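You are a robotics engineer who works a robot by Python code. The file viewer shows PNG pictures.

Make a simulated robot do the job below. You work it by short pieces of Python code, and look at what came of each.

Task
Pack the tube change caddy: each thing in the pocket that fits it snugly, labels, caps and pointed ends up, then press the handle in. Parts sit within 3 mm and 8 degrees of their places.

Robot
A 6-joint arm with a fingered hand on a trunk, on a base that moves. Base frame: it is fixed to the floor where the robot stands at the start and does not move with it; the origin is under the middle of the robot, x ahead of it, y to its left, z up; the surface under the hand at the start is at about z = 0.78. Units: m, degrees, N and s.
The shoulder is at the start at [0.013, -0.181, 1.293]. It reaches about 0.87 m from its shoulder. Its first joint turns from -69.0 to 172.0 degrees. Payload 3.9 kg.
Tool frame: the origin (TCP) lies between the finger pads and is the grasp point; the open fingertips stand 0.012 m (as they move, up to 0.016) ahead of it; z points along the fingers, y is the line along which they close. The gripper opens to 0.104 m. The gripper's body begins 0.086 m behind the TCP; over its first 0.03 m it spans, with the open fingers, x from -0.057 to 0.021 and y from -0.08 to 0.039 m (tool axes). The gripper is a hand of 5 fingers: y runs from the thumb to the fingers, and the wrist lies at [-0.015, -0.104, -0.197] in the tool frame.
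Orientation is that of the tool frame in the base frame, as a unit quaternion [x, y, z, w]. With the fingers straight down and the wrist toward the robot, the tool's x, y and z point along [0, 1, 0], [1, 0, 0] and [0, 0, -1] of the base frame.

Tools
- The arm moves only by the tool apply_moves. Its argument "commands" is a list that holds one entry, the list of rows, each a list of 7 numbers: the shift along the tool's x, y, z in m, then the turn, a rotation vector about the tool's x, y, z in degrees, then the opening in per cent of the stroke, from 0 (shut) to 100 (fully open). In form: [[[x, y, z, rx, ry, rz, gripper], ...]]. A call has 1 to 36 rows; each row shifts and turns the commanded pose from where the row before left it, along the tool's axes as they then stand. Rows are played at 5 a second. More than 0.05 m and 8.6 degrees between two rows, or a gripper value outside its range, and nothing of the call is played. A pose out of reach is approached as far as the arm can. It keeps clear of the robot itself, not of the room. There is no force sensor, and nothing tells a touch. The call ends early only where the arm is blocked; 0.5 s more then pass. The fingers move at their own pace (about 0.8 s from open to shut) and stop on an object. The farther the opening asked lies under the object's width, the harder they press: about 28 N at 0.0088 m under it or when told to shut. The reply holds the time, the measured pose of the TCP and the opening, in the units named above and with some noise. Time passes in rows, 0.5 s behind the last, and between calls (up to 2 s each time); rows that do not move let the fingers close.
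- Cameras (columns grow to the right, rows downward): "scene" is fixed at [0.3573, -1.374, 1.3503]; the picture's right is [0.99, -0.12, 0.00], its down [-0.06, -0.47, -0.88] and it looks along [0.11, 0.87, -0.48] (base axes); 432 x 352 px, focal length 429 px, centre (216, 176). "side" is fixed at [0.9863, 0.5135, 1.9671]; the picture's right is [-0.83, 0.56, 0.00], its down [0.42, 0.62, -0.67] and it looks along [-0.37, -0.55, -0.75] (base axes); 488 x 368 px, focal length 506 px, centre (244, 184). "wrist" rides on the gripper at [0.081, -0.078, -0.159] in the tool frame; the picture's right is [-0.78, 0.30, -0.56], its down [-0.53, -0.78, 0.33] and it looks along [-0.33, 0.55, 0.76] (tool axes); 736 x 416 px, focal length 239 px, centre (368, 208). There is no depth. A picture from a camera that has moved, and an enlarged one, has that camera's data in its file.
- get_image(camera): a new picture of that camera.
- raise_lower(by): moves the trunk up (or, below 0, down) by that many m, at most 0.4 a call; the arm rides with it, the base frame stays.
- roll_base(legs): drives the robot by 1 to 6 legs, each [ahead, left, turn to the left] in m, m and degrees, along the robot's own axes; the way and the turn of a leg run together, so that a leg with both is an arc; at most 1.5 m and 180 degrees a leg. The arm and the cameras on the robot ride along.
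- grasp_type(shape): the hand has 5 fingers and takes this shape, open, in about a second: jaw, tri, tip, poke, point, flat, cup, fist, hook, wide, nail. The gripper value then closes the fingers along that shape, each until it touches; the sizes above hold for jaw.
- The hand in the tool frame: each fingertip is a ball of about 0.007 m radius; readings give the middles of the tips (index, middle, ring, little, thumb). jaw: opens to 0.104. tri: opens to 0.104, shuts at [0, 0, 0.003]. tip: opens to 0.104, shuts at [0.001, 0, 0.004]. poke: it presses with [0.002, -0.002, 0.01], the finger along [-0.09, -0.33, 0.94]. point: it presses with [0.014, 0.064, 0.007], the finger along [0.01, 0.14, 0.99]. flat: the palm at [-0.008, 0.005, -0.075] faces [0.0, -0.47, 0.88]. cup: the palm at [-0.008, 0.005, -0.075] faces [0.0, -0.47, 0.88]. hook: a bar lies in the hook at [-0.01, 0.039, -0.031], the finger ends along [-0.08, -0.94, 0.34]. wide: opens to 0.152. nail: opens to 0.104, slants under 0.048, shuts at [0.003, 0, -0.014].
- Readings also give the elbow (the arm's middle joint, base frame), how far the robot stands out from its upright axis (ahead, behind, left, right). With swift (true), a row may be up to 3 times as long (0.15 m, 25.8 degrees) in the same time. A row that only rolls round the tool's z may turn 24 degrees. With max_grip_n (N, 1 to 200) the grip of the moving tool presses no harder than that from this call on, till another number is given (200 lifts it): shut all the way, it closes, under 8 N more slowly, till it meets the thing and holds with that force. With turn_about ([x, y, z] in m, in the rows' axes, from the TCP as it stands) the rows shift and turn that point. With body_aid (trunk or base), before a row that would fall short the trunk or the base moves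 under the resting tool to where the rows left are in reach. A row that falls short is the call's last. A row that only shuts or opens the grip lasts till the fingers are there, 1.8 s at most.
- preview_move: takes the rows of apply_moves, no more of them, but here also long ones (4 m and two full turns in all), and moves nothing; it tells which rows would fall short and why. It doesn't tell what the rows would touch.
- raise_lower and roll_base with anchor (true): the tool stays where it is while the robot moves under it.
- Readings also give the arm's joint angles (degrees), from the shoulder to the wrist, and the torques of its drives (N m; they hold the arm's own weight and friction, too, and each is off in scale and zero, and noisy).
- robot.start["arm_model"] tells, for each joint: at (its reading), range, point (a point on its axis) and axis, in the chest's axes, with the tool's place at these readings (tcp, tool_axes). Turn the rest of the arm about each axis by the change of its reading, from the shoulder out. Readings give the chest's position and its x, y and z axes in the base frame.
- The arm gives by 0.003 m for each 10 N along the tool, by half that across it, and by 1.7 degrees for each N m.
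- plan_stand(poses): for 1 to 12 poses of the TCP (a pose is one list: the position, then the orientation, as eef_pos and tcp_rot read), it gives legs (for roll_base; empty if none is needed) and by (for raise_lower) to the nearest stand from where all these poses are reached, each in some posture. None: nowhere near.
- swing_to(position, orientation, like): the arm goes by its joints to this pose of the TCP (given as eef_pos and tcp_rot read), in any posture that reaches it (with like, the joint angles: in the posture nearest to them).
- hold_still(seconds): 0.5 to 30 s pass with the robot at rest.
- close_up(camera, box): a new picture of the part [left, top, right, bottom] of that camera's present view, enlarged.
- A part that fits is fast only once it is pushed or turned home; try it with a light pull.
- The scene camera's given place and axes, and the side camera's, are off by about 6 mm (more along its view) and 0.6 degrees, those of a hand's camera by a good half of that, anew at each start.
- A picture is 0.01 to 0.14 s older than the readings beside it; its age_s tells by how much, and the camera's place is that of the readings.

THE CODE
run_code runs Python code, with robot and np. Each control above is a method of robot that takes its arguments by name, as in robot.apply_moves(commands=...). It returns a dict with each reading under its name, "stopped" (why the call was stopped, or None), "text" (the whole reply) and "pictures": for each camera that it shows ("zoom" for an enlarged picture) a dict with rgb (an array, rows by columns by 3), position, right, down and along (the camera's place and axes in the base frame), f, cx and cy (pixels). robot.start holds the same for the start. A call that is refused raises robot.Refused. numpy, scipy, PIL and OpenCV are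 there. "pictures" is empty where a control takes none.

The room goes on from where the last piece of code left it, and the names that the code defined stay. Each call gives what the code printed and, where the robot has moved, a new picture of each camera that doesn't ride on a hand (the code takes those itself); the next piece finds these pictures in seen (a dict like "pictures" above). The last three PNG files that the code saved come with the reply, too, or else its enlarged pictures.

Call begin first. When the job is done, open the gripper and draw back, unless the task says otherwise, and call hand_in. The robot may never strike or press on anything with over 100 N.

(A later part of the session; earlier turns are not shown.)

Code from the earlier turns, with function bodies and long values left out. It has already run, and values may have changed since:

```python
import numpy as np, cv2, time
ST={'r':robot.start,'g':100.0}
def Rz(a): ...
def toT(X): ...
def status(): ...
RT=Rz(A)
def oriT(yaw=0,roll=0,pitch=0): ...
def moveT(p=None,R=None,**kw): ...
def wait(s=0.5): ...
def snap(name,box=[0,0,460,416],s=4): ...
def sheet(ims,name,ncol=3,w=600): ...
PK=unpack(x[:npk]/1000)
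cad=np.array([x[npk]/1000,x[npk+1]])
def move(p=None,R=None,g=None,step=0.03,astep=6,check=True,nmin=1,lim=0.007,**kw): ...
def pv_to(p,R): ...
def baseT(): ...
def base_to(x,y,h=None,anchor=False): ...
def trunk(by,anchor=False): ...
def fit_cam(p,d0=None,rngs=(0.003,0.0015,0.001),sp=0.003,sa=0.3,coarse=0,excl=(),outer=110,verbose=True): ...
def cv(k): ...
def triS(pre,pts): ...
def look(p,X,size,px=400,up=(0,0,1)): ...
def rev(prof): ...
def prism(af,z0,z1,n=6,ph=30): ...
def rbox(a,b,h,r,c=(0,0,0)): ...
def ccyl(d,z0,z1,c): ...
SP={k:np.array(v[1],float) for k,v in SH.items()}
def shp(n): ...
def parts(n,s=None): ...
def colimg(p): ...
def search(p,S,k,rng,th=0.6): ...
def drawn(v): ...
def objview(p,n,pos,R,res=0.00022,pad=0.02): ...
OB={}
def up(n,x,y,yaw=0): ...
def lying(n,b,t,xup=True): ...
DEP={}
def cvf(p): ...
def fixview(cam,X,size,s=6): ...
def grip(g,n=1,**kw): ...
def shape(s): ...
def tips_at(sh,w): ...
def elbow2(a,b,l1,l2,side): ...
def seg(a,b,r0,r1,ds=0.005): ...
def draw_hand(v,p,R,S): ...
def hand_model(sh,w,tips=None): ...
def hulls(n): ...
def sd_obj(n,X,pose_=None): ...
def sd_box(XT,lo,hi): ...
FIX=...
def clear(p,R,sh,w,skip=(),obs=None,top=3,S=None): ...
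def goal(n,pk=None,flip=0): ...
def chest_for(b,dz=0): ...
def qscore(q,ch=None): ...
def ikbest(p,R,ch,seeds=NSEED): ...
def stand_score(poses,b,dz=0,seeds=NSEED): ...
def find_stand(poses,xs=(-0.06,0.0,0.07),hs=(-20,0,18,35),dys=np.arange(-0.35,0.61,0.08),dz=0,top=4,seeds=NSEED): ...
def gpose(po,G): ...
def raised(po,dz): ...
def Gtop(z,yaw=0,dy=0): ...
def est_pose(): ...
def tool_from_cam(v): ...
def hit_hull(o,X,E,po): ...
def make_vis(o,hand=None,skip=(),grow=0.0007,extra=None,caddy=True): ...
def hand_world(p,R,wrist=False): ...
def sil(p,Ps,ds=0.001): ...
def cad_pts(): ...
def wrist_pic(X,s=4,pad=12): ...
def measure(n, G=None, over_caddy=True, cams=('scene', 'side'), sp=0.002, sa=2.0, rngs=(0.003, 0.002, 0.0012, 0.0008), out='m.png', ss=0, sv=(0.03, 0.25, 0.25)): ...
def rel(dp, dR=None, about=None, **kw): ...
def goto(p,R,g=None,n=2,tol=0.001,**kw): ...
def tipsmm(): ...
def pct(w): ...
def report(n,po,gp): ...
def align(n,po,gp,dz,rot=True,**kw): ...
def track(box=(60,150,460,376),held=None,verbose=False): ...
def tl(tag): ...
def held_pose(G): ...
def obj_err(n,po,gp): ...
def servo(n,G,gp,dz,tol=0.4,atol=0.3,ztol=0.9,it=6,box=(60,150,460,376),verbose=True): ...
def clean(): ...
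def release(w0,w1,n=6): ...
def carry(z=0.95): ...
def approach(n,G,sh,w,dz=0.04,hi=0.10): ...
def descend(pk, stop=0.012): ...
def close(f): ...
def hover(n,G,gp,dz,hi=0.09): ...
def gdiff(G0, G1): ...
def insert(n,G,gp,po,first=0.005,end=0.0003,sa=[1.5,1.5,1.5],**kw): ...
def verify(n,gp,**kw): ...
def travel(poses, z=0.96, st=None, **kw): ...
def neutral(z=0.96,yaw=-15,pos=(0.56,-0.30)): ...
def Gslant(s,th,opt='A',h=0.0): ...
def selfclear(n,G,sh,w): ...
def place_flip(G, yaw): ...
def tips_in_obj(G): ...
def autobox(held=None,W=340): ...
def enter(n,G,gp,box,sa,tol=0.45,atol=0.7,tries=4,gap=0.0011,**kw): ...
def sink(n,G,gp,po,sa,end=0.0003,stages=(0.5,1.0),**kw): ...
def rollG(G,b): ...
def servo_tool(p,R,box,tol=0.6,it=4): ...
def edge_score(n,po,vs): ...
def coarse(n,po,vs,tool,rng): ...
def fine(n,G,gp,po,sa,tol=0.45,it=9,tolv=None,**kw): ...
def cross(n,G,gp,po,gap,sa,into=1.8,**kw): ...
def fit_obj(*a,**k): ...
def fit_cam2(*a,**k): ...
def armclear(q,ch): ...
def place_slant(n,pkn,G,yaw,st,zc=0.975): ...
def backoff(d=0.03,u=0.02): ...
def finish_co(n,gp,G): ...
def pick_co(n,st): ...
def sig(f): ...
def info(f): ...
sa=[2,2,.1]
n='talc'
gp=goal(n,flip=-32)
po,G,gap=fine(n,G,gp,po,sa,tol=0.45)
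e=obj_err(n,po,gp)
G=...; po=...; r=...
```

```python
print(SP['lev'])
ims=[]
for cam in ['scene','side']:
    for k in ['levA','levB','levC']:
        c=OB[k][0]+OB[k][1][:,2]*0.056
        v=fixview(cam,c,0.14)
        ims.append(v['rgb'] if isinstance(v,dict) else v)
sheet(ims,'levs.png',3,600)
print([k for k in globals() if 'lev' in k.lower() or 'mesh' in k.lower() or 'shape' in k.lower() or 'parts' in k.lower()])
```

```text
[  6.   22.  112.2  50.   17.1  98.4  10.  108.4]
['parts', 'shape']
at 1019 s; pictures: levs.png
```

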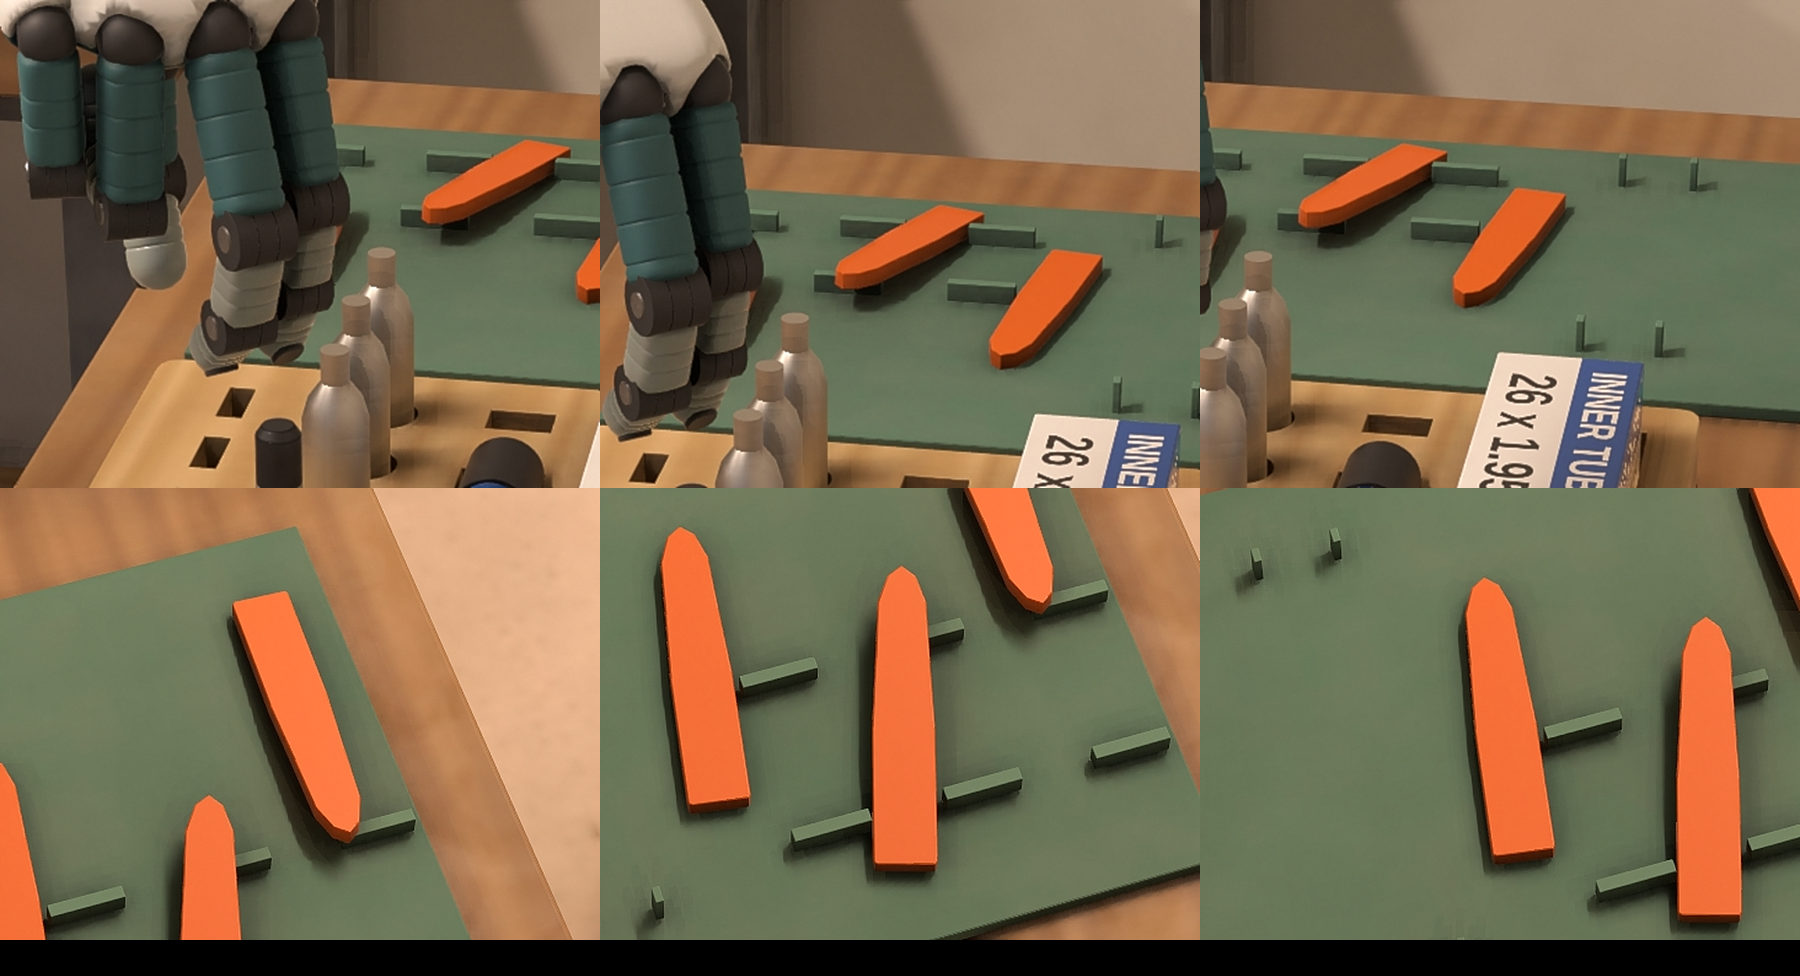

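```python
print([ (j['range']) for j in robot.start['arm_model']['joints']] if 'joints' in robot.start['arm_model'] else robot.start['arm_model'])
print({k:PK[k] for k in PK if 'lev' in k or 'co' in k})
def levgoal(pk,G,yaw):
    g0=goal('levB',pk,flip=0); return goal('levB',pk,flip=place_flip(G,yaw))
g=goal('levB','lev2',0); print(toT(g[0])*1000,(RT.T@g[1]).round(3))
OB0=dict(OB)
def wid(s): return np.interp(s,[0,0.05,0.0984,0.1084],[0.022,0.022,0.0171,0.010])
for opt,yaw in [('A',90),('B',-90),('A',-90),('B',90)]:
  for th in [35,45,60]:
    for s in [0.065,0.075,0.09]:
        G=Gslant(s,th,opt)
        OB['levA']=goal('levA','lev1',0); OB['levC']=goal('levC','lev3',0)
        gp=levgoal('lev2',G,yaw); h=gpose(gp,G)
        w=wid(s)+0.003
        c1=clear(h[0],h[1],'tip',w,skip=('levB','levA'),top=1); c2=clear(h[0],h[1],'tip',w,skip=('levB','levC'),top=1); c0=clear(h[0],h[1],'tip',w,skip=('levB','levC','levA'),top=1)
        print(opt,yaw,th,s,'self',selfclear('levB',G,'tip',wid(s)-0.004),'none',c0,'right nb',c1,'left nb',c2)
OB.update(OB0)
```

```text
{'at': [35.32, 13.88, 0.0, 118.62, -164.31, 115.36, -172.68], 'range': [[-66.0, 170.0], [-23.0, 147.0], [0.0, 0.0], [2.0, 144.0], [-164.0, 164.0], [-115.0, 115.0], [-172.0, 172.0]], 'point': [[0.0386, -0.1086, 0.0013], [0.0386, -0.1783, 0.0015], [0.0944, -0.2023, -0.077], [0.249, -0.2583, -0.243], [0.3187, -0.2533, -0.1694], [0.4042, -0.168, 0.0086], [0.4378, -0.1678, -0.0349]], 'axis': [[0.0, -1.0, 0.0023], [-0.8153, -0.0013, -0.579], [0.0, 0.0, 0.0], [-0.139, -0.9703, 0.1979], [0.4464, 0.117, 0.8871], [-0.1052, 0.9914, -0.0778], [0.6118, 0.0029, -0.791]], 'slides': [False, False, False, False, False, False, False], 'tcp': [0.511, -0.1525, -0.1873], 'tool_axes': [[-0.0044, 1.0, 0.0002], [0.9999, 0.0044, 0.0125], [0.0125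, 0.0003, -0.9999]]}
{'co1': {'t': 'c', 'p': array([ 0.5508, -0.0945,  0.0241])}, 'co2': {'t': 'c', 'p': array([ 0.5509, -0.1345,  0.0241])}, 'co3': {'t': 'c', 'p': array([ 0.5511, -0.1745,  0.0241])}, 'lev1': {'t': 'r', 'p': array([ 0.4988, -0.0947,  0.0092,  0.0241])}, 'lev2': {'t': 'r', 'p': array([ 0.4989, -0.1347,  0.0092,  0.0241])}, 'lev3': {'t': 'r', 'p': array([ 0.4991, -0.1747,  0.0092,  0.0241])}}
[ 498.9469 -134.6921  788.3454] [[ 1.    -0.003  0.   ]
 [ 0.003  1.     0.   ]
 [ 0.     0.     1.   ]]
A 90 35 0.065 self (-7.0, 'f2') none [(27.3, 'co2', 'f3')] right nb [(-2.3, 'levC', 't4')] left nb [(-3.0, 'levA', 't0')]
A 90 35 0.075 self (0.5, 'f1') none [(30.4, 'co2', 'f3')] right nb [(-1.3, 'levC', 't4')] left nb [(-3.0, 'levA', 't0')]
A 90 35 0.09 self (2.3, 'f1') none [(39.1, 'co1', 'f2')] right nb [(-0.6, 'levC', 't4')] left nb [(-2.9, 'levA', 't0')]
A 90 45 0.065 self (-2.9, 'f2') none [(29.6, 'caddy', 't4')] right nb [(-1.8, 'levC', 't4')] left nb [(-2.6, 'levA', 't0')]
A 90 45 0.075 self (1.0, 'f2') none [(36.3, 'co2', 'f3')] right nb [(-1.4, 'levC', 't4')] left nb [(-1.9, 'levA', 't0')]
A 90 45 0.09 self (6.4, 'f1') none [(42.2, 'co2', 't0')] right nb [(0.0, 'levC', 't4')] left nb [(-1.9, 'levA', 't0')]
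A 90 60 0.065 self (3.2, 'f3') none [(29.6, 'caddy', 't4')] right nb [(-0.9, 'levC', 't4')] left nb [(-2.7, 'levA', 't0')]
A 90 60 0.075 self (6.9, 'f4') none [(38.1, 'co2', 't0')] right nb [(0.1, 'levC', 't4')] left nb [(-1.7, 'levA', 't0')]
A 90 60 0.09 self (7.0, 'f4') none [(42.2, 'co2', 't0')] right nb [(0.1, 'levC', 't4')] left nb [(-0.7, 'levA', 't0')]
B -90 35 0.065 self (6.5, 'f4') none [(29.8, 'caddy', 't4')] right nb [(-5.5, 'levC', 'f0')] left nb [(-2.7, 'levA', 't4')]
B -90 35 0.075 self (6.7, 'f4') none [(38.1, 'co2', 't4')] right nb [(-5.6, 'levC', 'f0')] left nb [(-2.6, 'levA', 't4')]
B -90 35 0.09 self (8.7, 'f4') none [(42.3, 'co2', 't0')] right nb [(-5.0, 'levC', 'f0')] left nb [(-1.1, 'levA', 'f4')]
B -90 45 0.065 self (6.4, 'f4') none [(28.9, 'caddy', 'f3')] right nb [(-4.6, 'levC', 't0')] left nb [(-2.3, 'levA', 't4')]
B -90 45 0.075 self (6.5, 'f4') none [(37.5, 'caddy', 'f3')] right nb [(-4.4, 'levC', 't0')] left nb [(-1.4, 'levA', 't4')]
B -90 45 0.09 self (7.9, 'f4') none [(42.2, 'co2', 't0')] right nb [(-3.5, 'levC', 'f0')] left nb [(-0.2, 'levA', 't4')]
B -90 60 0.065 self (6.2, 'f4') none [(15.8, 'caddy', 'f3')] right nb [(-2.6, 'levC', 't0')] left nb [(-0.8, 'levA', 't4')]
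B -90 60 0.075 self (6.3, 'f4') none [(23.6, 'caddy', 'f3')] right nb [(-2.6, 'levC', 't0')] left nb [(-0.7, 'levA', 't4')]
B -90 60 0.09 self (6.5, 'f4') none [(36.9, 'caddy', 'f3')] right nb [(-2.7, 'levC', 't0')] left nb [(-0.1, 'levA', 't4')]
A -90 35 0.065 self (-7.0, 'f2') none [(4.3, 'co1', 'f4')] right nb [(-3.0, 'levC', 't0')] left nb [(-2.3, 'levA', 't4')]
A -90 35 0.075 self (0.5, 'f1') none [(8.5, 'co3', 'f0')] right nb [(-3.0, 'levC', 't0')] left nb [(-1.3, 'levA', 't4')]
A -90 35 0.09 self (2.3, 'f1') none [(17.3, 'co3', 'f0')] right nb [(-2.9, 'levC', 't0')] left nb [(-0.6, 'levA', 't4')]
A -90 45 0.065 self (-2.9, 'f2') none [(-1.9, 'co3', 'f0')] right nb [(-2.6, 'levC', 't0')] left nb [(-1.9, 'co3', 'f0')]
A -90 45 0.075 self (1.0, 'f2') none [(3.3, 'co3', 'f0')] right nb [(-1.9, 'levC', 't0')] left nb [(-1.4, 'levA', 't4')]
A -90 45 0.09 self (6.4, 'f1') none [(12.7, 'co3', 'f0')] right nb [(-1.9, 'levC', 't0')] left nb [(0.0, 'levA', 't4')]
A -90 60 0.065 self (3.2, 'f3') none [(-11.1, 'co1', 'f4')] right nb [(-11.1, 'co1', 'f4')] left nb [(-11.1, 'co1', 'f4')]
A -90 60 0.075 self (6.9, 'f4') none [(-4.3, 'co3', 'f0')] right nb [(-4.3, 'co3', 'f0')] left nb [(-4.3, 'co3', 'f0')]
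A -90 60 0.09 self (7.0, 'f4') none [(6.0, 'co3', 'f0')] right nb [(-0.7, 'levC', 't0')] left nb [(0.1, 'levA', 't4')]
B 90 35 0.065 self (6.5, 'f4') none [(-7.1, 'co2', 'f3')] right nb [(-7.1, 'co2', 'f3')] left nb [(-7.1, 'co2', 'f3')]
B 90 35 0.075 self (6.7, 'f4') none [(-6.6, 'co2', 'f3')] right nb [(-6.6, 'co2', 'f3')] left nb [(-6.6, 'co2', 'f3')]
B 90 35 0.09 self (8.7, 'f4') none [(-0.4, 'co2', 'f3')] right nb [(-1.1, 'levC', 'f4')] left nb [(-5.0, 'levA', 'f0')]
B 90 45 0.065 self (6.4, 'f4') none [(-10.3, 'co2', 'f3')] right nb [(-10.3, 'co2', 'f3')] left nb [(-10.3, 'co2', 'f3')]
B 90 45 0.075 self (6.5, 'f4') none [(-8.6, 'co2', 'f2')] right nb [(-8.6, 'co2', 'f2')] left nb [(-8.6, 'co2', 'f2')]
B 90 45 0.09 self (7.9, 'f4') none [(-4.6, 'co2', 'f3')] right nb [(-4.6, 'co2', 'f3')] left nb [(-4.6, 'co2', 'f3')]
B 90 60 0.065 self (6.2, 'f4') none [(-16.3, 'co2', 'f2')] right nb [(-16.3, 'co2', 'f2')] left nb [(-16.3, 'co2', 'f2')]
B 90 60 0.075 self (6.3, 'f4') none [(-12.2, 'co2', 'f3')] right nb [(-12.2, 'co2', 'f3')] left nb [(-12.2, 'co2', 'f3')]
B 90 60 0.09 self (6.5, 'f4') none [(-8.6, 'co2', 'f2')] right nb [(-8.6, 'co2', 'f2')] left nb [(-8.6, 'co2', 'f2')]
at 1019 s; pictures: none, as the robot has not moved
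```

```python
for k,opt in [('levB','A'),('levA','B'),('levA','A')]:
  for th in [45,60]:
    for s in [0.070,0.076,0.085,0.092]:
        G=Gslant(s,th,opt); pk=gpose(OB[k],G)
        print(k,opt,th,s,clear(pk[0],pk[1],'tip',wid(s)+0.012,skip=(k,),top=3), clear(pk[0],pk[1],'tip',wid(s)-0.003,skip=(k,),top=1))
import time
t0=time.time()
for k,opt,yaw,pkn,s in [('levB','A',90,'lev3',0.072),('levA','B',-90,'lev1',0.085)]:
  for th in [45,60]:
    G=Gslant(s,th,opt); pk=gpose(OB[k],G); h=gpose(levgoal(pkn,G,yaw),G)
    print(k,th,'pick',find_stand([pk,raised(pk,0.08)],xs=(-0.18,-0.12,-0.05,0.0),hs=(18,35,50),top=2))
    print(k,th,'place',find_stand([h,raised(h,0.08)],xs=(-0.25,-0.18,-0.12,-0.05,0.0),hs=(-15,0,18,35),top=2))
print(time.time()-t0)
```

```text
levB A 45 0.07 [(-1.1, 'rail5', 't0'), (0.3, 'matL', 'f3'), (5.3, 'table', 'f3')] [(0.3, 'matL', 'f3')]
levB A 45 0.076 [(-0.4, 'rail5', 't0'), (0.9, 'matL', 'f3'), (5.9, 'table', 'f3')] [(0.9, 'matL', 'f3')]
levB A 45 0.085 [(-0.3, 'rail4', 't4'), (1.9, 'matL', 'f3'), (3.4, 'rail5', 't0')] [(-2.8, 'rail4', 't4')]
levB A 45 0.092 [(-3.2, 'rail4', 't4'), (2.6, 'matL', 'f3'), (5.0, 'levA', 't4')] [(-3.6, 'rail4', 't4')]
levB A 60 0.07 [(-0.3, 'rail5', 't0'), (2.4, 'matL', 't0'), (7.4, 'table', 't0')] [(2.0, 'matL', 't0')]
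levB A 60 0.076 [(-0.2, 'rail5', 't0'), (3.0, 'matL', 't0'), (7.7, 'rail4', 't4')] [(2.6, 'matL', 't0')]
levB A 60 0.085 [(-0.2, 'rail4', 't4'), (3.4, 'rail5', 't0'), (3.8, 'matL', 't0')] [(-2.6, 'rail4', 't4')]
levB A 60 0.092 [(-3.2, 'rail4', 't4'), (4.5, 'matL', 't0'), (7.2, 'levA', 'f4')] [(-3.4, 'rail4', 't4')]
levA B 45 0.07 [(-0.9, 'levB', 'f0'), (0.9, 'matL', 't4'), (5.9, 'table', 't4')] [(1.3, 'matL', 't4')]
levA B 45 0.076 [(-2.2, 'levB', 'f0'), (1.3, 'matL', 't4'), (6.3, 'table', 't4')] [(1.8, 'matL', 't4')]
levA B 45 0.085 [(-1.4, 'levB', 'f0'), (1.9, 'matL', 't4'), (5.8, 'rail3', 't4')] [(2.5, 'matL', 't4')]
levA B 45 0.092 [(-0.9, 'levB', 'f0'), (1.5, 'rail3', 't4'), (2.4, 'matL', 't4')] [(2.3, 'rail3', 't4')]
levA B 60 0.07 [(1.1, 'matL', 't4'), (2.4, 'levB', 'f0'), (6.1, 'table', 't4')] [(1.3, 'matL', 't4')]
levA B 60 0.076 [(0.9, 'levB', 'f0'), (1.5, 'matL', 't4'), (6.5, 'table', 't4')] [(1.8, 'matL', 't4')]
levA B 60 0.085 [(-1.0, 'levB', 'f0'), (2.1, 'matL', 't4'), (7.1, 'table', 't4')] [(2.5, 'matL', 't4')]
levA B 60 0.092 [(-0.8, 'levB', 'f0'), (2.5, 'matL', 't4'), (3.1, 'rail3', 't4')] [(3.0, 'matL', 't4')]
levA A 45 0.07 [(-2.3, 'matL', 'f3'), (0.4, 'rail3', 'f2'), (2.7, 'levB', 'f4')] [(-2.3, 'matL', 'f3')]
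levA A 45 0.076 [(-1.9, 'matL', 'f3'), (2.9, 'levB', 'f4'), (3.1, 'table', 'f3')] [(-1.9, 'matL', 'f3')]
levA A 45 0.085 [(-1.2, 'matL', 'f3'), (2.5, 'levB', 'f4'), (3.8, 'table', 'f3')] [(-1.2, 'matL', 'f3')]
levA A 45 0.092 [(-0.7, 'matL', 'f3'), (2.8, 'levB', 'f4'), (3.3, 'rail3', 't0')] [(-0.7, 'matL', 'f3')]
levA A 60 0.07 [(1.2, 'matL', 't0'), (6.2, 'table', 't0'), (6.4, 'levB', 'f4')] [(1.0, 'matL', 't0')]
levA A 60 0.076 [(1.6, 'matL', 't0'), (5.0, 'levB', 'f4'), (6.6, 'table', 't0')] [(1.4, 'matL', 't0')]
levA A 60 0.085 [(2.2, 'matL', 't0'), (3.6, 'levB', 'f4'), (7.2, 'table', 't0')] [(2.0, 'matL', 't0')]
levA A 60 0.092 [(2.7, 'matL', 't0'), (4.3, 'rail3', 't0'), (4.7, 'levB', 't4')] [(2.6, 'matL', 't0')]
levB 45 pick [(np.float64(9.6), (-0.18, -0.03, 50), [[23, 16, 53, -12, -30, 89], [21, 19, 72, -5, -46, 84]]), (np.float64(9.6), (-0.18, 0.05, 35), [[29, 9, 50, -3, -28, 68], [27, 10, 69, 0, -45, 66]])]
levB 45 place [(np.float64(37.6), (-0.18, -0.04, 18), [[20, 23, 80, 56, -55, -100], [21, 27, 92, 53, -63, -89]]), (37.5, (-0.12, -0.04, 18), [[8, 25, 96, 53, -53, -92], [9, 31, 107, 52, -60, -80]])]
levB 60 pick [(np.float64(22.0), (-0.18, -0.03, 50), [[30, 14, 49, -16, -44, 81], [29, 16, 67, -10, -60, 75]]), (np.float64(22.0), (-0.18, 0.05, 35), [[35, 6, 44, -16, -40, 67], [33, 7, 63, -11, -56, 62]])]
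levB 60 place [(np.float64(29.1), (-0.18, -0.2, 35), [[5, 19, 91, 30, -30, -83], [6, 23, 103, 26, -40, -72]]), (np.float64(29.1), (-0.05, 0.05, 0), [[6, 19, 97, 66, -52, -122], [7, 23, 109, 62, -57, -108]])]
levA 45 pick [(np.float64(16.8), (-0.18, 0.05, 50), [[37, 8, 32, -50, -74, 51], [33, 9, 54, -46, -86, 37]]), (np.float64(15.2), (-0.12, 0.02, 50), [[30, 2, 45, -53, -82, 49], [29, 2, 62, -52, -91, 37]])]
levA 45 place [(27.3, (-0.25, 0.05, 35), [[26, 18, 57, -40, -71, 145], [26, 20, 70, -36, -82, 135]]), (27.0, (-0.25, 0.04, 35), [[26, 16, 56, -41, -71, 145], [27, 19, 70, -37, -82, 135]])]
levA 60 pick [(np.float64(25.2), (-0.18, 0.02, 50), [[31, 9, 47, -39, -72, 50], [31, 10, 64, -35, -84, 40]]), (np.float64(24.0), (-0.18, 0.05, 50), [[27, 11, 54, -35, -73, 48], [27, 13, 70, -32, -85, 39]])]
levA 60 place [(11.2, (-0.12, 0.04, 35), [[0, 10, 84, -57, -74, 161], [1, 12, 98, -52, -82, 148]]), (10.9, (-0.12, 0.05, 35), [[-1, 12, 85, -56, -73, 161], [0, 14, 99, -51, -82, 149]])]
61.7783260345459
at 1019 s; pictures: none, as the robot has not moved
```

```python
k='levB'
for s in [0.055,0.06,0.065,0.07,0.075,0.078,0.08]:
    G=Gslant(s,55,'A',h=0.0); pk=gpose(OB[k],G)
    gp=levgoal('lev3',G,90); h=gpose(gp,G)
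    print(s,round(wid(s)*1000,1),clear(pk[0],pk[1],'tip',wid(s)+0.007,skip=(k,),top=3), clear(pk[0],pk[1],'tip',wid(s)-0.004,skip=(k,),top=2),selfclear(k,G,'tip',wid(s)-0.004), clear(h[0],h[1],'tip',0.03,skip=(k,),top=1))
G=Gslant(0.076,55,'A'); pk=gpose(OB[k],G); h=gpose(levgoal('lev3',G,90),G)
for st in [(-0.18,0.04,35),(-0.15,0.04,40),(-0.18,0.0,45),(-0.12,0.04,35)]:
    a=stand_score([pk,raised(pk,0.08),raised(pk,0.16)],st); b=stand_score([h,raised(h,0.09)],st)
    print(st,a[0],np.round(a[1]).tolist(),b[0],np.round(b[1]).tolist())
```

```text
0.055 21.5 [(0.7, 'matL', 't0'), (5.7, 'table', 't0'), (10.6, 'rail5', 't0')] [(0.5, 'matL', 't0'), (5.5, 'table', 't0')] (-2.0, 'f3') [(7.2, 'patch', 't4')]
0.06 21.0 [(1.2, 'matL', 't0'), (6.2, 'table', 't0'), (6.9, 'rail5', 't0')] [(1.0, 'matL', 't0'), (6.0, 'table', 't0')] (0.1, 'f3') [(12.1, 'patch', 't4')]
0.065 20.5 [(1.7, 'matL', 't0'), (3.5, 'rail5', 't0'), (6.7, 'table', 't0')] [(1.5, 'matL', 't0'), (6.0, 'rail5', 't0')] (2.5, 'f3') [(16.9, 'patch', 't4')]
0.07 20.0 [(1.0, 'rail5', 't0'), (2.2, 'matL', 't0'), (7.2, 'table', 't0')] [(2.0, 'matL', 't0'), (4.5, 'rail5', 't0')] (3.3, 'f2') [(21.7, 'patch', 't4')]
0.075 19.5 [(0.8, 'rail5', 't0'), (2.7, 'matL', 't0'), (7.5, 'rail4', 't4')] [(2.5, 'matL', 't0'), (4.9, 'rail5', 't0')] (4.3, 'f2') [(26.6, 'patch', 't4')]
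0.078 19.2 [(1.7, 'rail5', 't0'), (3.0, 'matL', 't0'), (5.1, 'rail4', 't4')] [(2.8, 'matL', 't0'), (2.9, 'rail4', 't4')] (4.6, 'f2') [(29.5, 'patch', 't4')]
0.08 19.0 [(2.4, 'rail5', 't0'), (3.2, 'matL', 't0'), (3.3, 'rail4', 't4')] [(1.1, 'rail4', 't4'), (3.0, 'matL', 't0')] (5.8, 'f2') [(31.4, 'patch', 't4')]
Traceback (most recent call last):
  File "code115", line 9, in <module>
    print(st,a[0],np.round(a[1]).tolist(),b[0],np.round(b[1]).tolist())
                                               ~~~~~~~~^^^^^^
TypeError: loop of ufunc does not support argument 0 of type NoneType which has no callable rint method
at 1019 s; pictures: none, as the robot has not moved
```

```python
G=Gslant(0.066,57,'A'); pk=gpose(OB[k],G); h=gpose(levgoal('lev3',G,90),G)
def ss(poses,st):
    a=stand_score(poses,st)
    return (round(float(a[0]),1), None if a[1] is None else np.round(a[1]).astype(int).tolist())
for st in [(-0.18,0.04,35),(-0.15,0.04,40),(-0.18,0.0,45),(-0.15,0.04,35),(-0.15,0.0,42)]:
    print(st,ss([pk,raised(pk,0.08),raised(pk,0.16)],st))
for st in [(-0.18,-0.04,18),(-0.15,0.0,18),(-0.18,0.04,10),(-0.12,0.04,5),(-0.15,-0.04,25)]:
    print(st,ss([h,raised(h,0.09)],st))
status()
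```

```text
(-0.18, 0.04, 35) (19.5, [[36, 5, 41, -16, -36, 70], [34, 6, 62, -11, -53, 63], [36, 7, 73, -9, -67, 60]])
(-0.15, 0.04, 40) (19.0, [[25, 9, 60, -14, -44, 72], [24, 10, 76, -9, -59, 68], [28, 12, 86, -7, -72, 65]])
(-0.18, 0.0, 45) (19.5, [[31, 12, 48, -15, -40, 78], [29, 13, 67, -10, -56, 72], [32, 15, 78, -7, -69, 68]])
(-0.15, 0.04, 35) (17.4, [[29, 4, 54, -17, -41, 69], [29, 4, 71, -12, -57, 64], [32, 5, 81, -10, -70, 60]])
(-0.15, 0.0, 42) (19.5, [[28, 7, 55, -18, -43, 77], [27, 8, 72, -13, -58, 71], [30, 9, 82, -11, -72, 67]])
(-0.18, -0.04, 18) (29.4, [[15, 23, 82, 60, -42, -111], [15, 27, 96, 53, -50, -95]])
(-0.15, 0.0, 18) (26.2, [[7, 30, 89, 67, -39, -110], [6, 37, 102, 60, -44, -92]])
(-0.18, 0.04, 10) (28.1, [[23, 23, 71, 71, -49, -126], [22, 27, 86, 64, -55, -109]])
(-0.12, 0.04, 5) (30.9, [[15, 20, 84, 66, -52, -121], [16, 23, 98, 61, -58, -106]])
(-0.15, -0.04, 25) (22.7, [[-1, 34, 95, 60, -31, -98], [-3, 42, 107, 52, -35, -78]])
t 1018.9 T-pos [ 0.552  -0.358   0.9765] w 0.0404 q [ 34.4  21.4  78.1 -12.5 -90.3  50.3] base [-0.0559, 0.0411, -7.7] trunk [-0.396, 0.061]
at 1019 s; pictures: none, as the robot has not moved
```

```python
n='levB'
neutral(0.975,-20,(0.60,-0.25))
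base_to(-0.17,0.04,36); status()
G=Gslant(0.066,57,'A'); pk=gpose(OB[n],G)
approach(n,G,'tip',wid(0.066)+0.009,dz=0.028)
status()
po,_=measure(n,None,over_caddy=False,sa=[2,2,2])
print(toT(po[0])*1000, toT(OB[n][0])*1000); print((RT.T@po[1]).round(3))
```

```text
t 1024.2 T-pos [0.4606 0.1819 0.9752] w 0.0404 q [ 34.8  -2.4  85.9 -14.5 -84.9  17.6] base [-0.1529, 0.0887, 18.1] trunk [-0.396, 0.061]
clear [(1.9, 'matL', 't0'), (2.6, 'rail5', 't0'), (6.9, 'table', 't0')]
t 1030.9 T-pos [0.5425 0.1657 0.8282] w 0.0302 q [ 32.    5.3  54.9 -13.9 -44.9  67.5] base [-0.1529, 0.0887, 18.1] trunk [-0.396, 0.061]
[562.0999 227.4452 790.3202] [561.9559 229.082  789.3715]
[[ 0.056 -0.953 -0.297]
 [ 0.081  0.301 -0.95 ]
 [ 0.995  0.029  0.094]]
at 1031 s; pictures: scene, side, m.png
```

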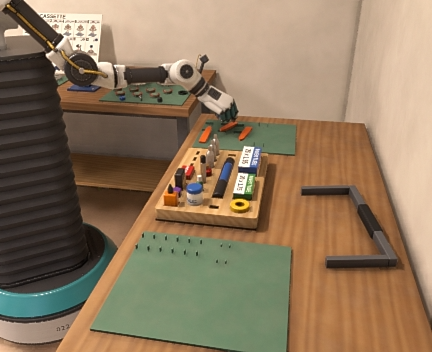

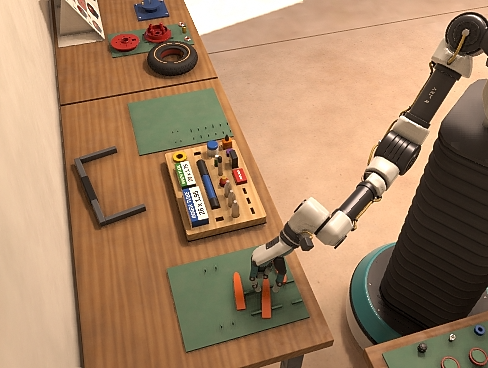

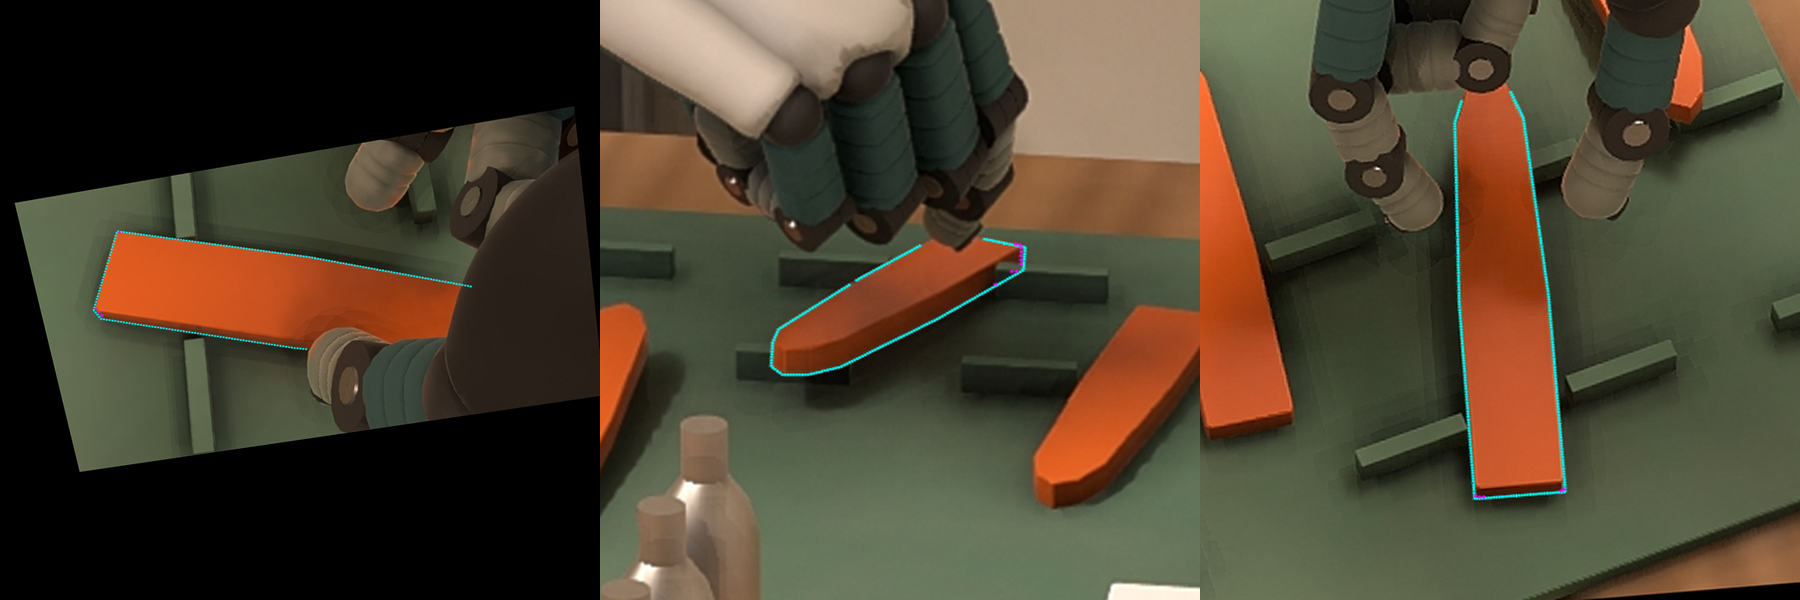

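```python
from scipy.spatial.transform import Rotation as Rot_
def blend(a,b,f=0.5):
    rv=Rot_.from_matrix(b[1]@a[1].T).as_rotvec()
    return (a[0]*(1-f)+b[0]*f, Rot_.from_rotvec(rv*f).as_matrix()@a[1])
OB[n]=blend(OB[n],po,0.6)
G=Gslant(0.066,57,'A',h=0.0); pk=gpose(OB[n],G)
descend(pk)
po,G1=measure(n,None,over_caddy=False,sa=[2,2,2])
print(toT(po[0])*1000, toT(OB[n][0])*1000)
tp=est_pose()
Gx=(po[1].T@(tp[0]-po[0]),po[1].T@tp[1]); print(tips_in_obj(Gx), tipsmm())
tipc=tp[0]+tp[1]@np.array([0,0,0.0035]); print(toT(tipc)*1000)
sheet([fixview('scene',tipc,0.07)['rgb'],fixview('side',tipc,0.07)['rgb'],look(snap('w'),tipc,0.07,600) if False else fixview('scene',tipc,0.12)['rgb']],'f.png',3,600)
```

```text
at pick, off [ 0.1 -0.9  2. ] corr [-1.4 -1.3 -0.1]
[562.533  227.3737 790.7338] [562.0423 228.0999 789.9407]
[[0.4, -20.6, 66.1], [2.0, 23.0, 66.3]] [[-0.2, 21.0, 4.4], [-9.8, -4.4, -46.7], [-24.8, -6.1, -55.2], [-35.7, -8.2, -61.6], [0.5, -22.6, 3.0]]
[542.5581 164.4609 798.3152]
at 1036 s; pictures: scene, side, m.png, f.png
```

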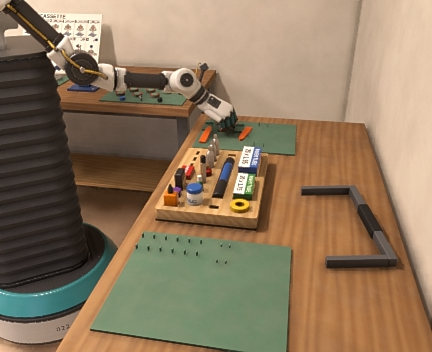

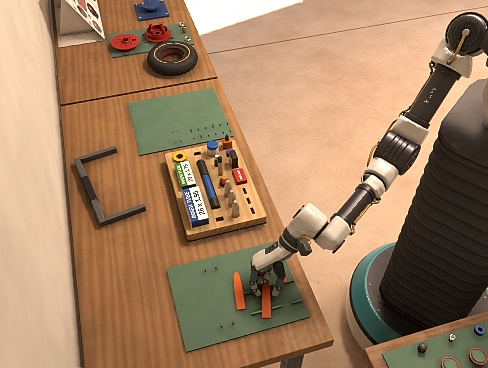

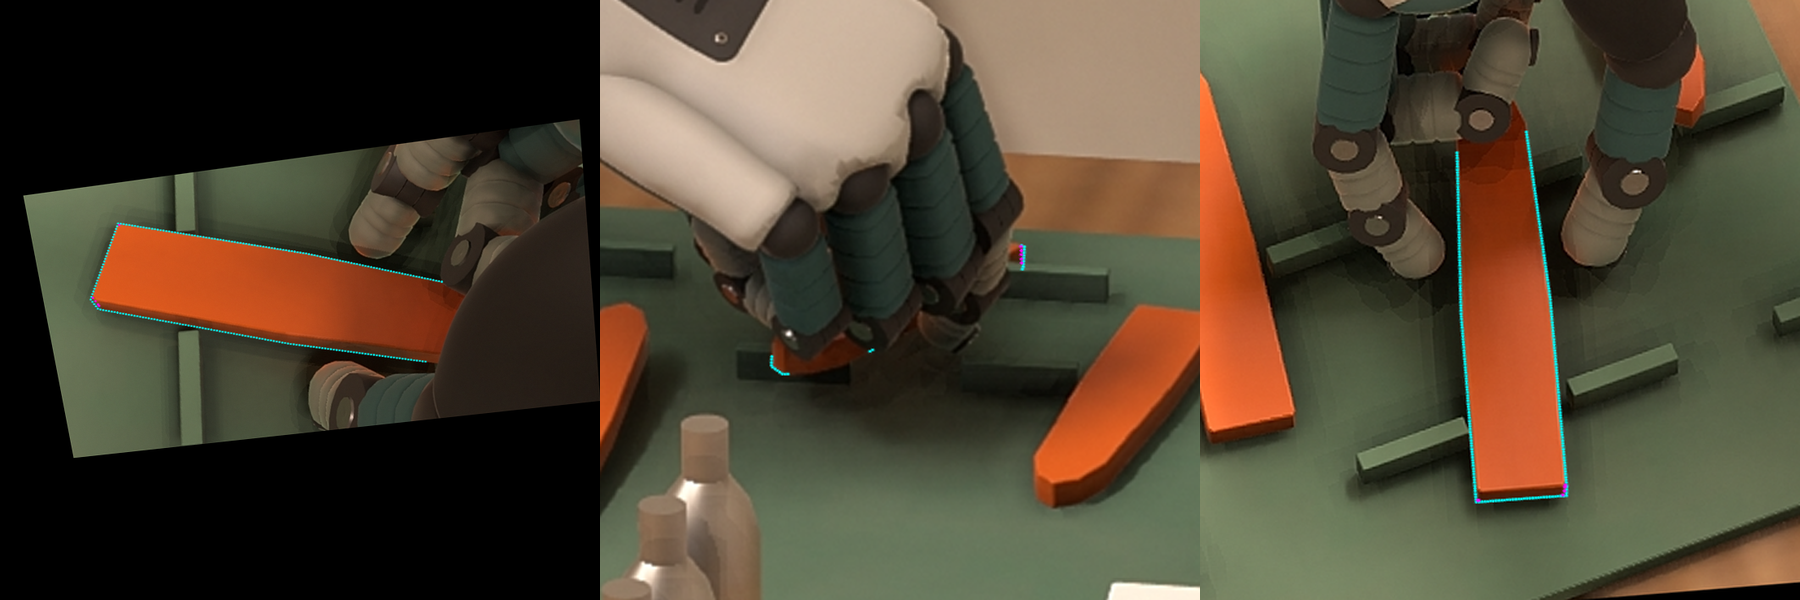

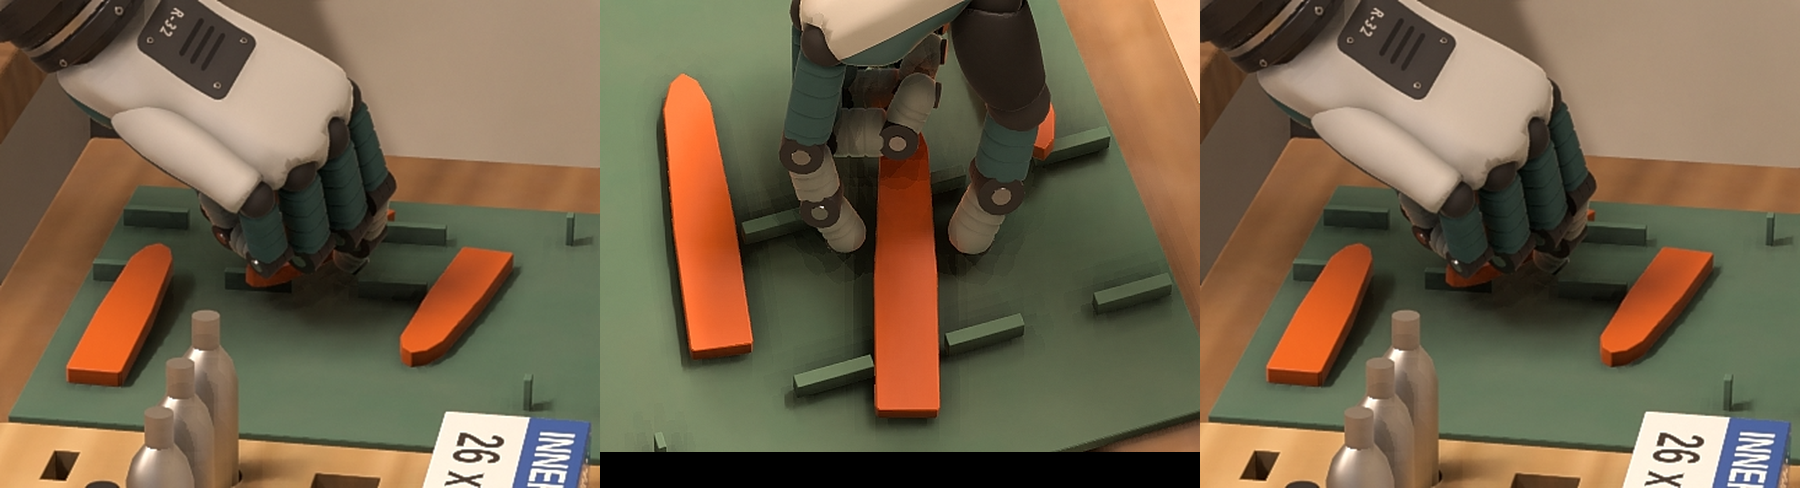

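```python
rel([0,0,-0.0011],check=False); wait(0.5)
tp=est_pose(); Gx=(po[1].T@(tp[0]-po[0]),po[1].T@tp[1]); print(tips_in_obj(Gx))
close(10)
tp=est_pose(); G=(po[1].T@(tp[0]-po[0]),po[1].T@tp[1])
po,G=measure(n,G,over_caddy=False,sa=[3,3,3]); print(tips_in_obj(G))
rel([0,0,0.004],step=0.002); rel([0,0,0.012],step=0.004); wait(0.5)
G0=G
po,G=measure(n,G,over_caddy=False,sa=[3,4,3])
print(gdiff(G0,G), tips_in_obj(G), ST['r']['gripper_width']); print(toT(po[0])*1000); print((RT.T@po[1]).round(3))
```

```text
[[-0.5, -20.5, 65.5], [1.0, 23.1, 65.6]]
w 0.0196 [[1.4, 15.7, 3.3], [-9.0, -4.4, -56.7], [-24.8, -5.8, -63.9], [-36.0, -7.2, -69.4], [0.1, -15.3, 1.5]]
[[1.2, -14.7, 64.6], [1.6, 16.3, 66.0]]
(array([-0.9438, -0.2611,  1.6514]), array([-0.5563, -1.1547, -0.4704])) [[1.6, -14.9, 64.7], [2.3, 16.2, 66.1]] 0.0196
[560.7165 226.5665 805.2243]
[[ 0.047 -0.96  -0.275]
 [ 0.107  0.278 -0.954]
 [ 0.993  0.015  0.116]]
at 1043 s; pictures: scene, side, m.png
```

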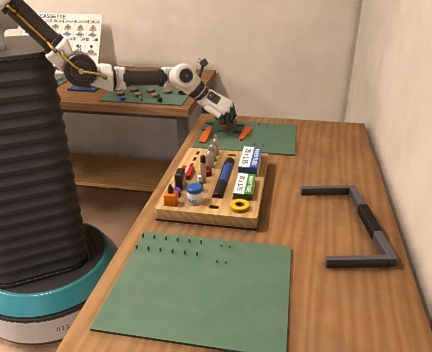

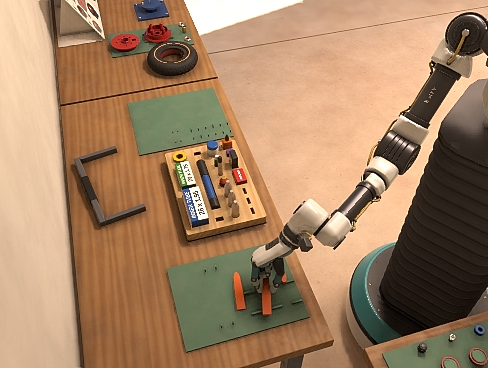

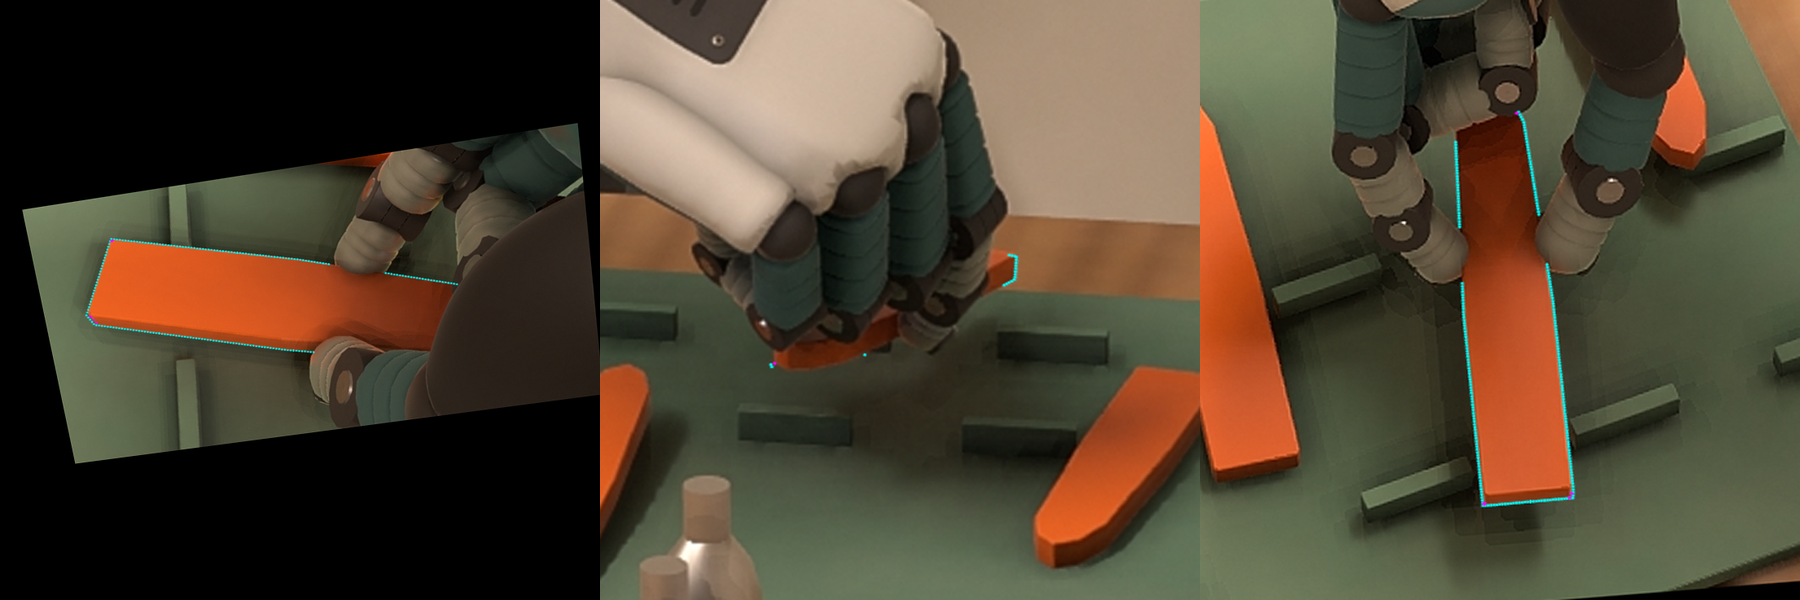

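```python
rel([0,0,-0.012],step=0.004,check=False); rel([0,0,-0.0035],step=0.002,check=False); wait(0.5)
release(0.0196,0.027,5)
rel([0,0,-0.0021],check=False); wait(0.5)
OB[n]=(OB[n][0],OB[n][1])
po,_=measure(n,None,over_caddy=False,sa=[2,2,2])
tp=est_pose(); Gx=(po[1].T@(tp[0]-po[0]),po[1].T@tp[1]); print(tips_in_obj(Gx), toT(tp[0]+tp[1][:,2]*0.0035)*1000)
close(10)
tp=est_pose(); G=(po[1].T@(tp[0]-po[0]),po[1].T@tp[1])
rel([0,0,0.004],step=0.002); rel([0,0,0.016],step=0.004); wait(0.5)
G0=G
po,G=measure(n,G,over_caddy=False,sa=[3,4,3])
print(gdiff(G0,G), tips_in_obj(G), ST['r']['gripper_width']); print(toT(po[0])*1000); print((RT.T@po[1]).round(3))
```

```text
[[-0.2, -20.2, 64.8], [-0.4, 22.1, 65.7]] [542.1534 164.3784 795.5632]
w 0.0195 [[0.6, 15.2, 3.9], [-7.8, -2.9, -50.1], [-25.3, -6.9, -57.7], [-36.3, -8.0, -64.3], [-0.1, -16.3, 2.4]]
(array([-1.7737, -2.046 ,  2.4785]), array([ 0.4465, -2.6867, -0.8849])) [[-0.6, -16.7, 65.5], [-1.0, 16.1, 64.9]] 0.0186
[559.5625 228.8291 805.4796]
[[ 0.051 -0.964 -0.26 ]
 [ 0.13   0.264 -0.956]
 [ 0.99   0.015  0.139]]
at 1053 s; pictures: scene, side, m.png
```

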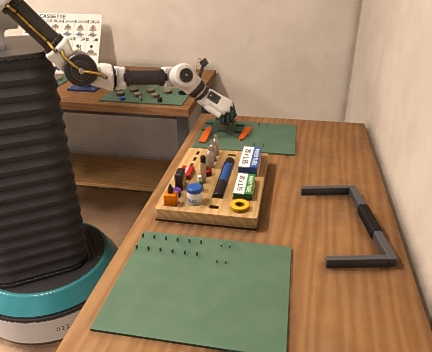

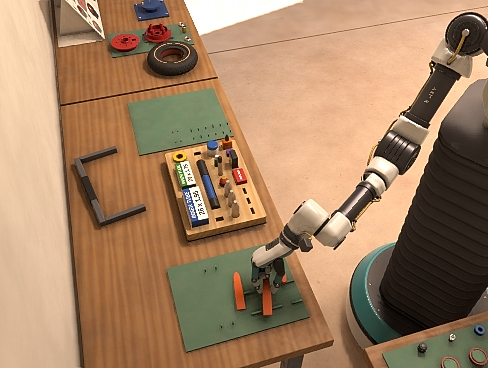

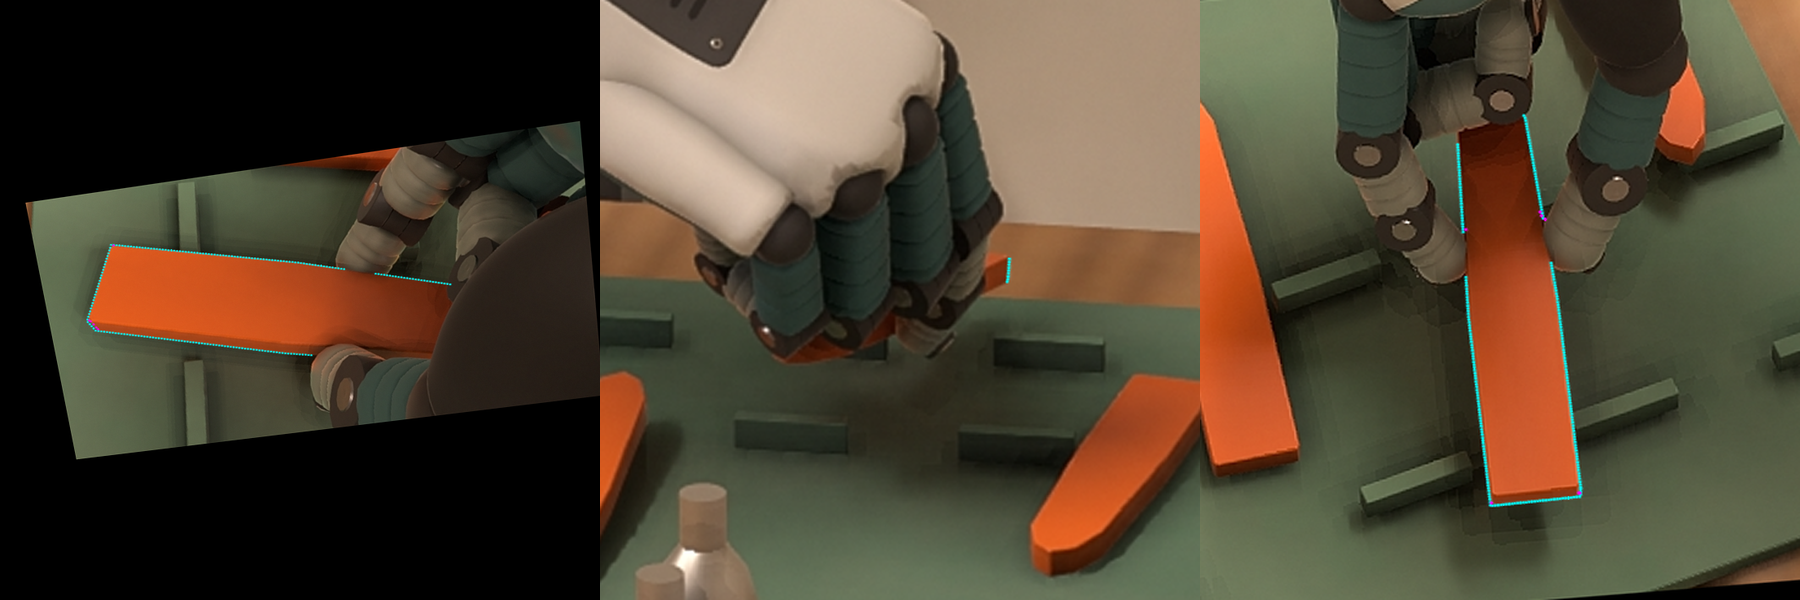

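```python
pkn='lev3'; st=(-0.15,0.0,10)
gp=levgoal(pkn,G,90); h=gpose(gp,G)
print(ss([h,raised(h,0.06),raised(h,0.13)],st))
carry(0.93); b=baseT(); print(b)
off=toT(h[0])[:2]-np.array(st[:2]); off=(Rz(b[2]-st[2])@np.r_[off,0])[:2]
tgt=np.array([b[0]+off[0],b[1]+off[1],0.985]); print(tgt)
cur=toT(ST['cmd'][0])
moveT((cur+tgt)/2+[0,0,0.02],oriT(35+b[2]-18),astep=5); status()
moveT(tgt,Rz(b[2]-st[2])@h[1],astep=5); status()
print(tipsmm())
```

```text
(31.7, [[18, 20, 81, 64, -50, -116], [18, 22, 91, 59, -55, -105], [20, 25, 99, 57, -61, -95]])
[-0.1725  0.0385 35.65  ]
[0.4865 0.1611 0.985 ]
t 1058.0 T-pos [0.5112 0.1611 0.9794] w 0.0184 q [ 41.6  13.1  77.4  23.1 -83.5 -18.1] base [-0.1529, 0.0887, 18.1] trunk [-0.396, 0.061]
t 1061.8 T-pos [0.4823 0.1586 0.9854] w 0.0184 q [ 18.6  24.8 101.5  55.7 -61.1 -93.8] base [-0.1529, 0.0887, 18.1] trunk [-0.396, 0.061]
[[0.8, 16.6, 3.7], [-7.8, -2.9, -55.5], [-25.1, -6.1, -62.4], [-36.5, -6.9, -69.7], [0.5, -16.3, 2.8]]
at 1062 s; pictures: scene, side
```

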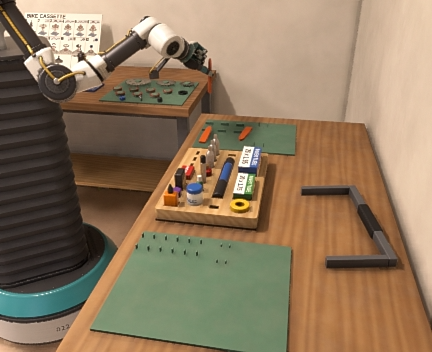

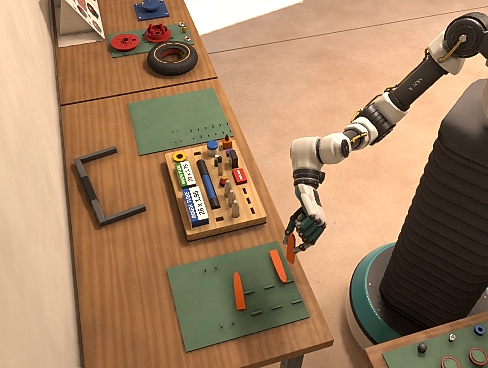

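```python
base_to(*st); status()
hover(n,G,gp,DEP[pkn]+0.014); wait(0.5)
sal=[3,4,3]
G0=G
po,G=measure(n,G,over_caddy=False,sa=sal,rngs=(0.005,0.003,0.002,0.0012,0.0008)); report(n,po,gp); print(gdiff(G0,G),tips_in_obj(G))
```

```text
t 1064.8 T-pos [ 0.4928 -0.1792  0.9849] w 0.0184 q [ 18.7  24.8 101.4  55.8 -61.1 -93.7] base [-0.1417, 0.0441, -8.1] trunk [-0.396, 0.061]
levB origin off [-2.46  2.01 44.07] far end off [-0.11 -2.44 43.96] rot [ 2.26  1.22 -0.9 ]
(array([ 0.9231,  3.067 , -0.1217]), array([-0.5541,  1.16  ,  2.4916])) [[0.0, -14.2, 65.8], [0.4, 16.6, 66.4]]
at 1069 s; pictures: scene, side, m.png
```

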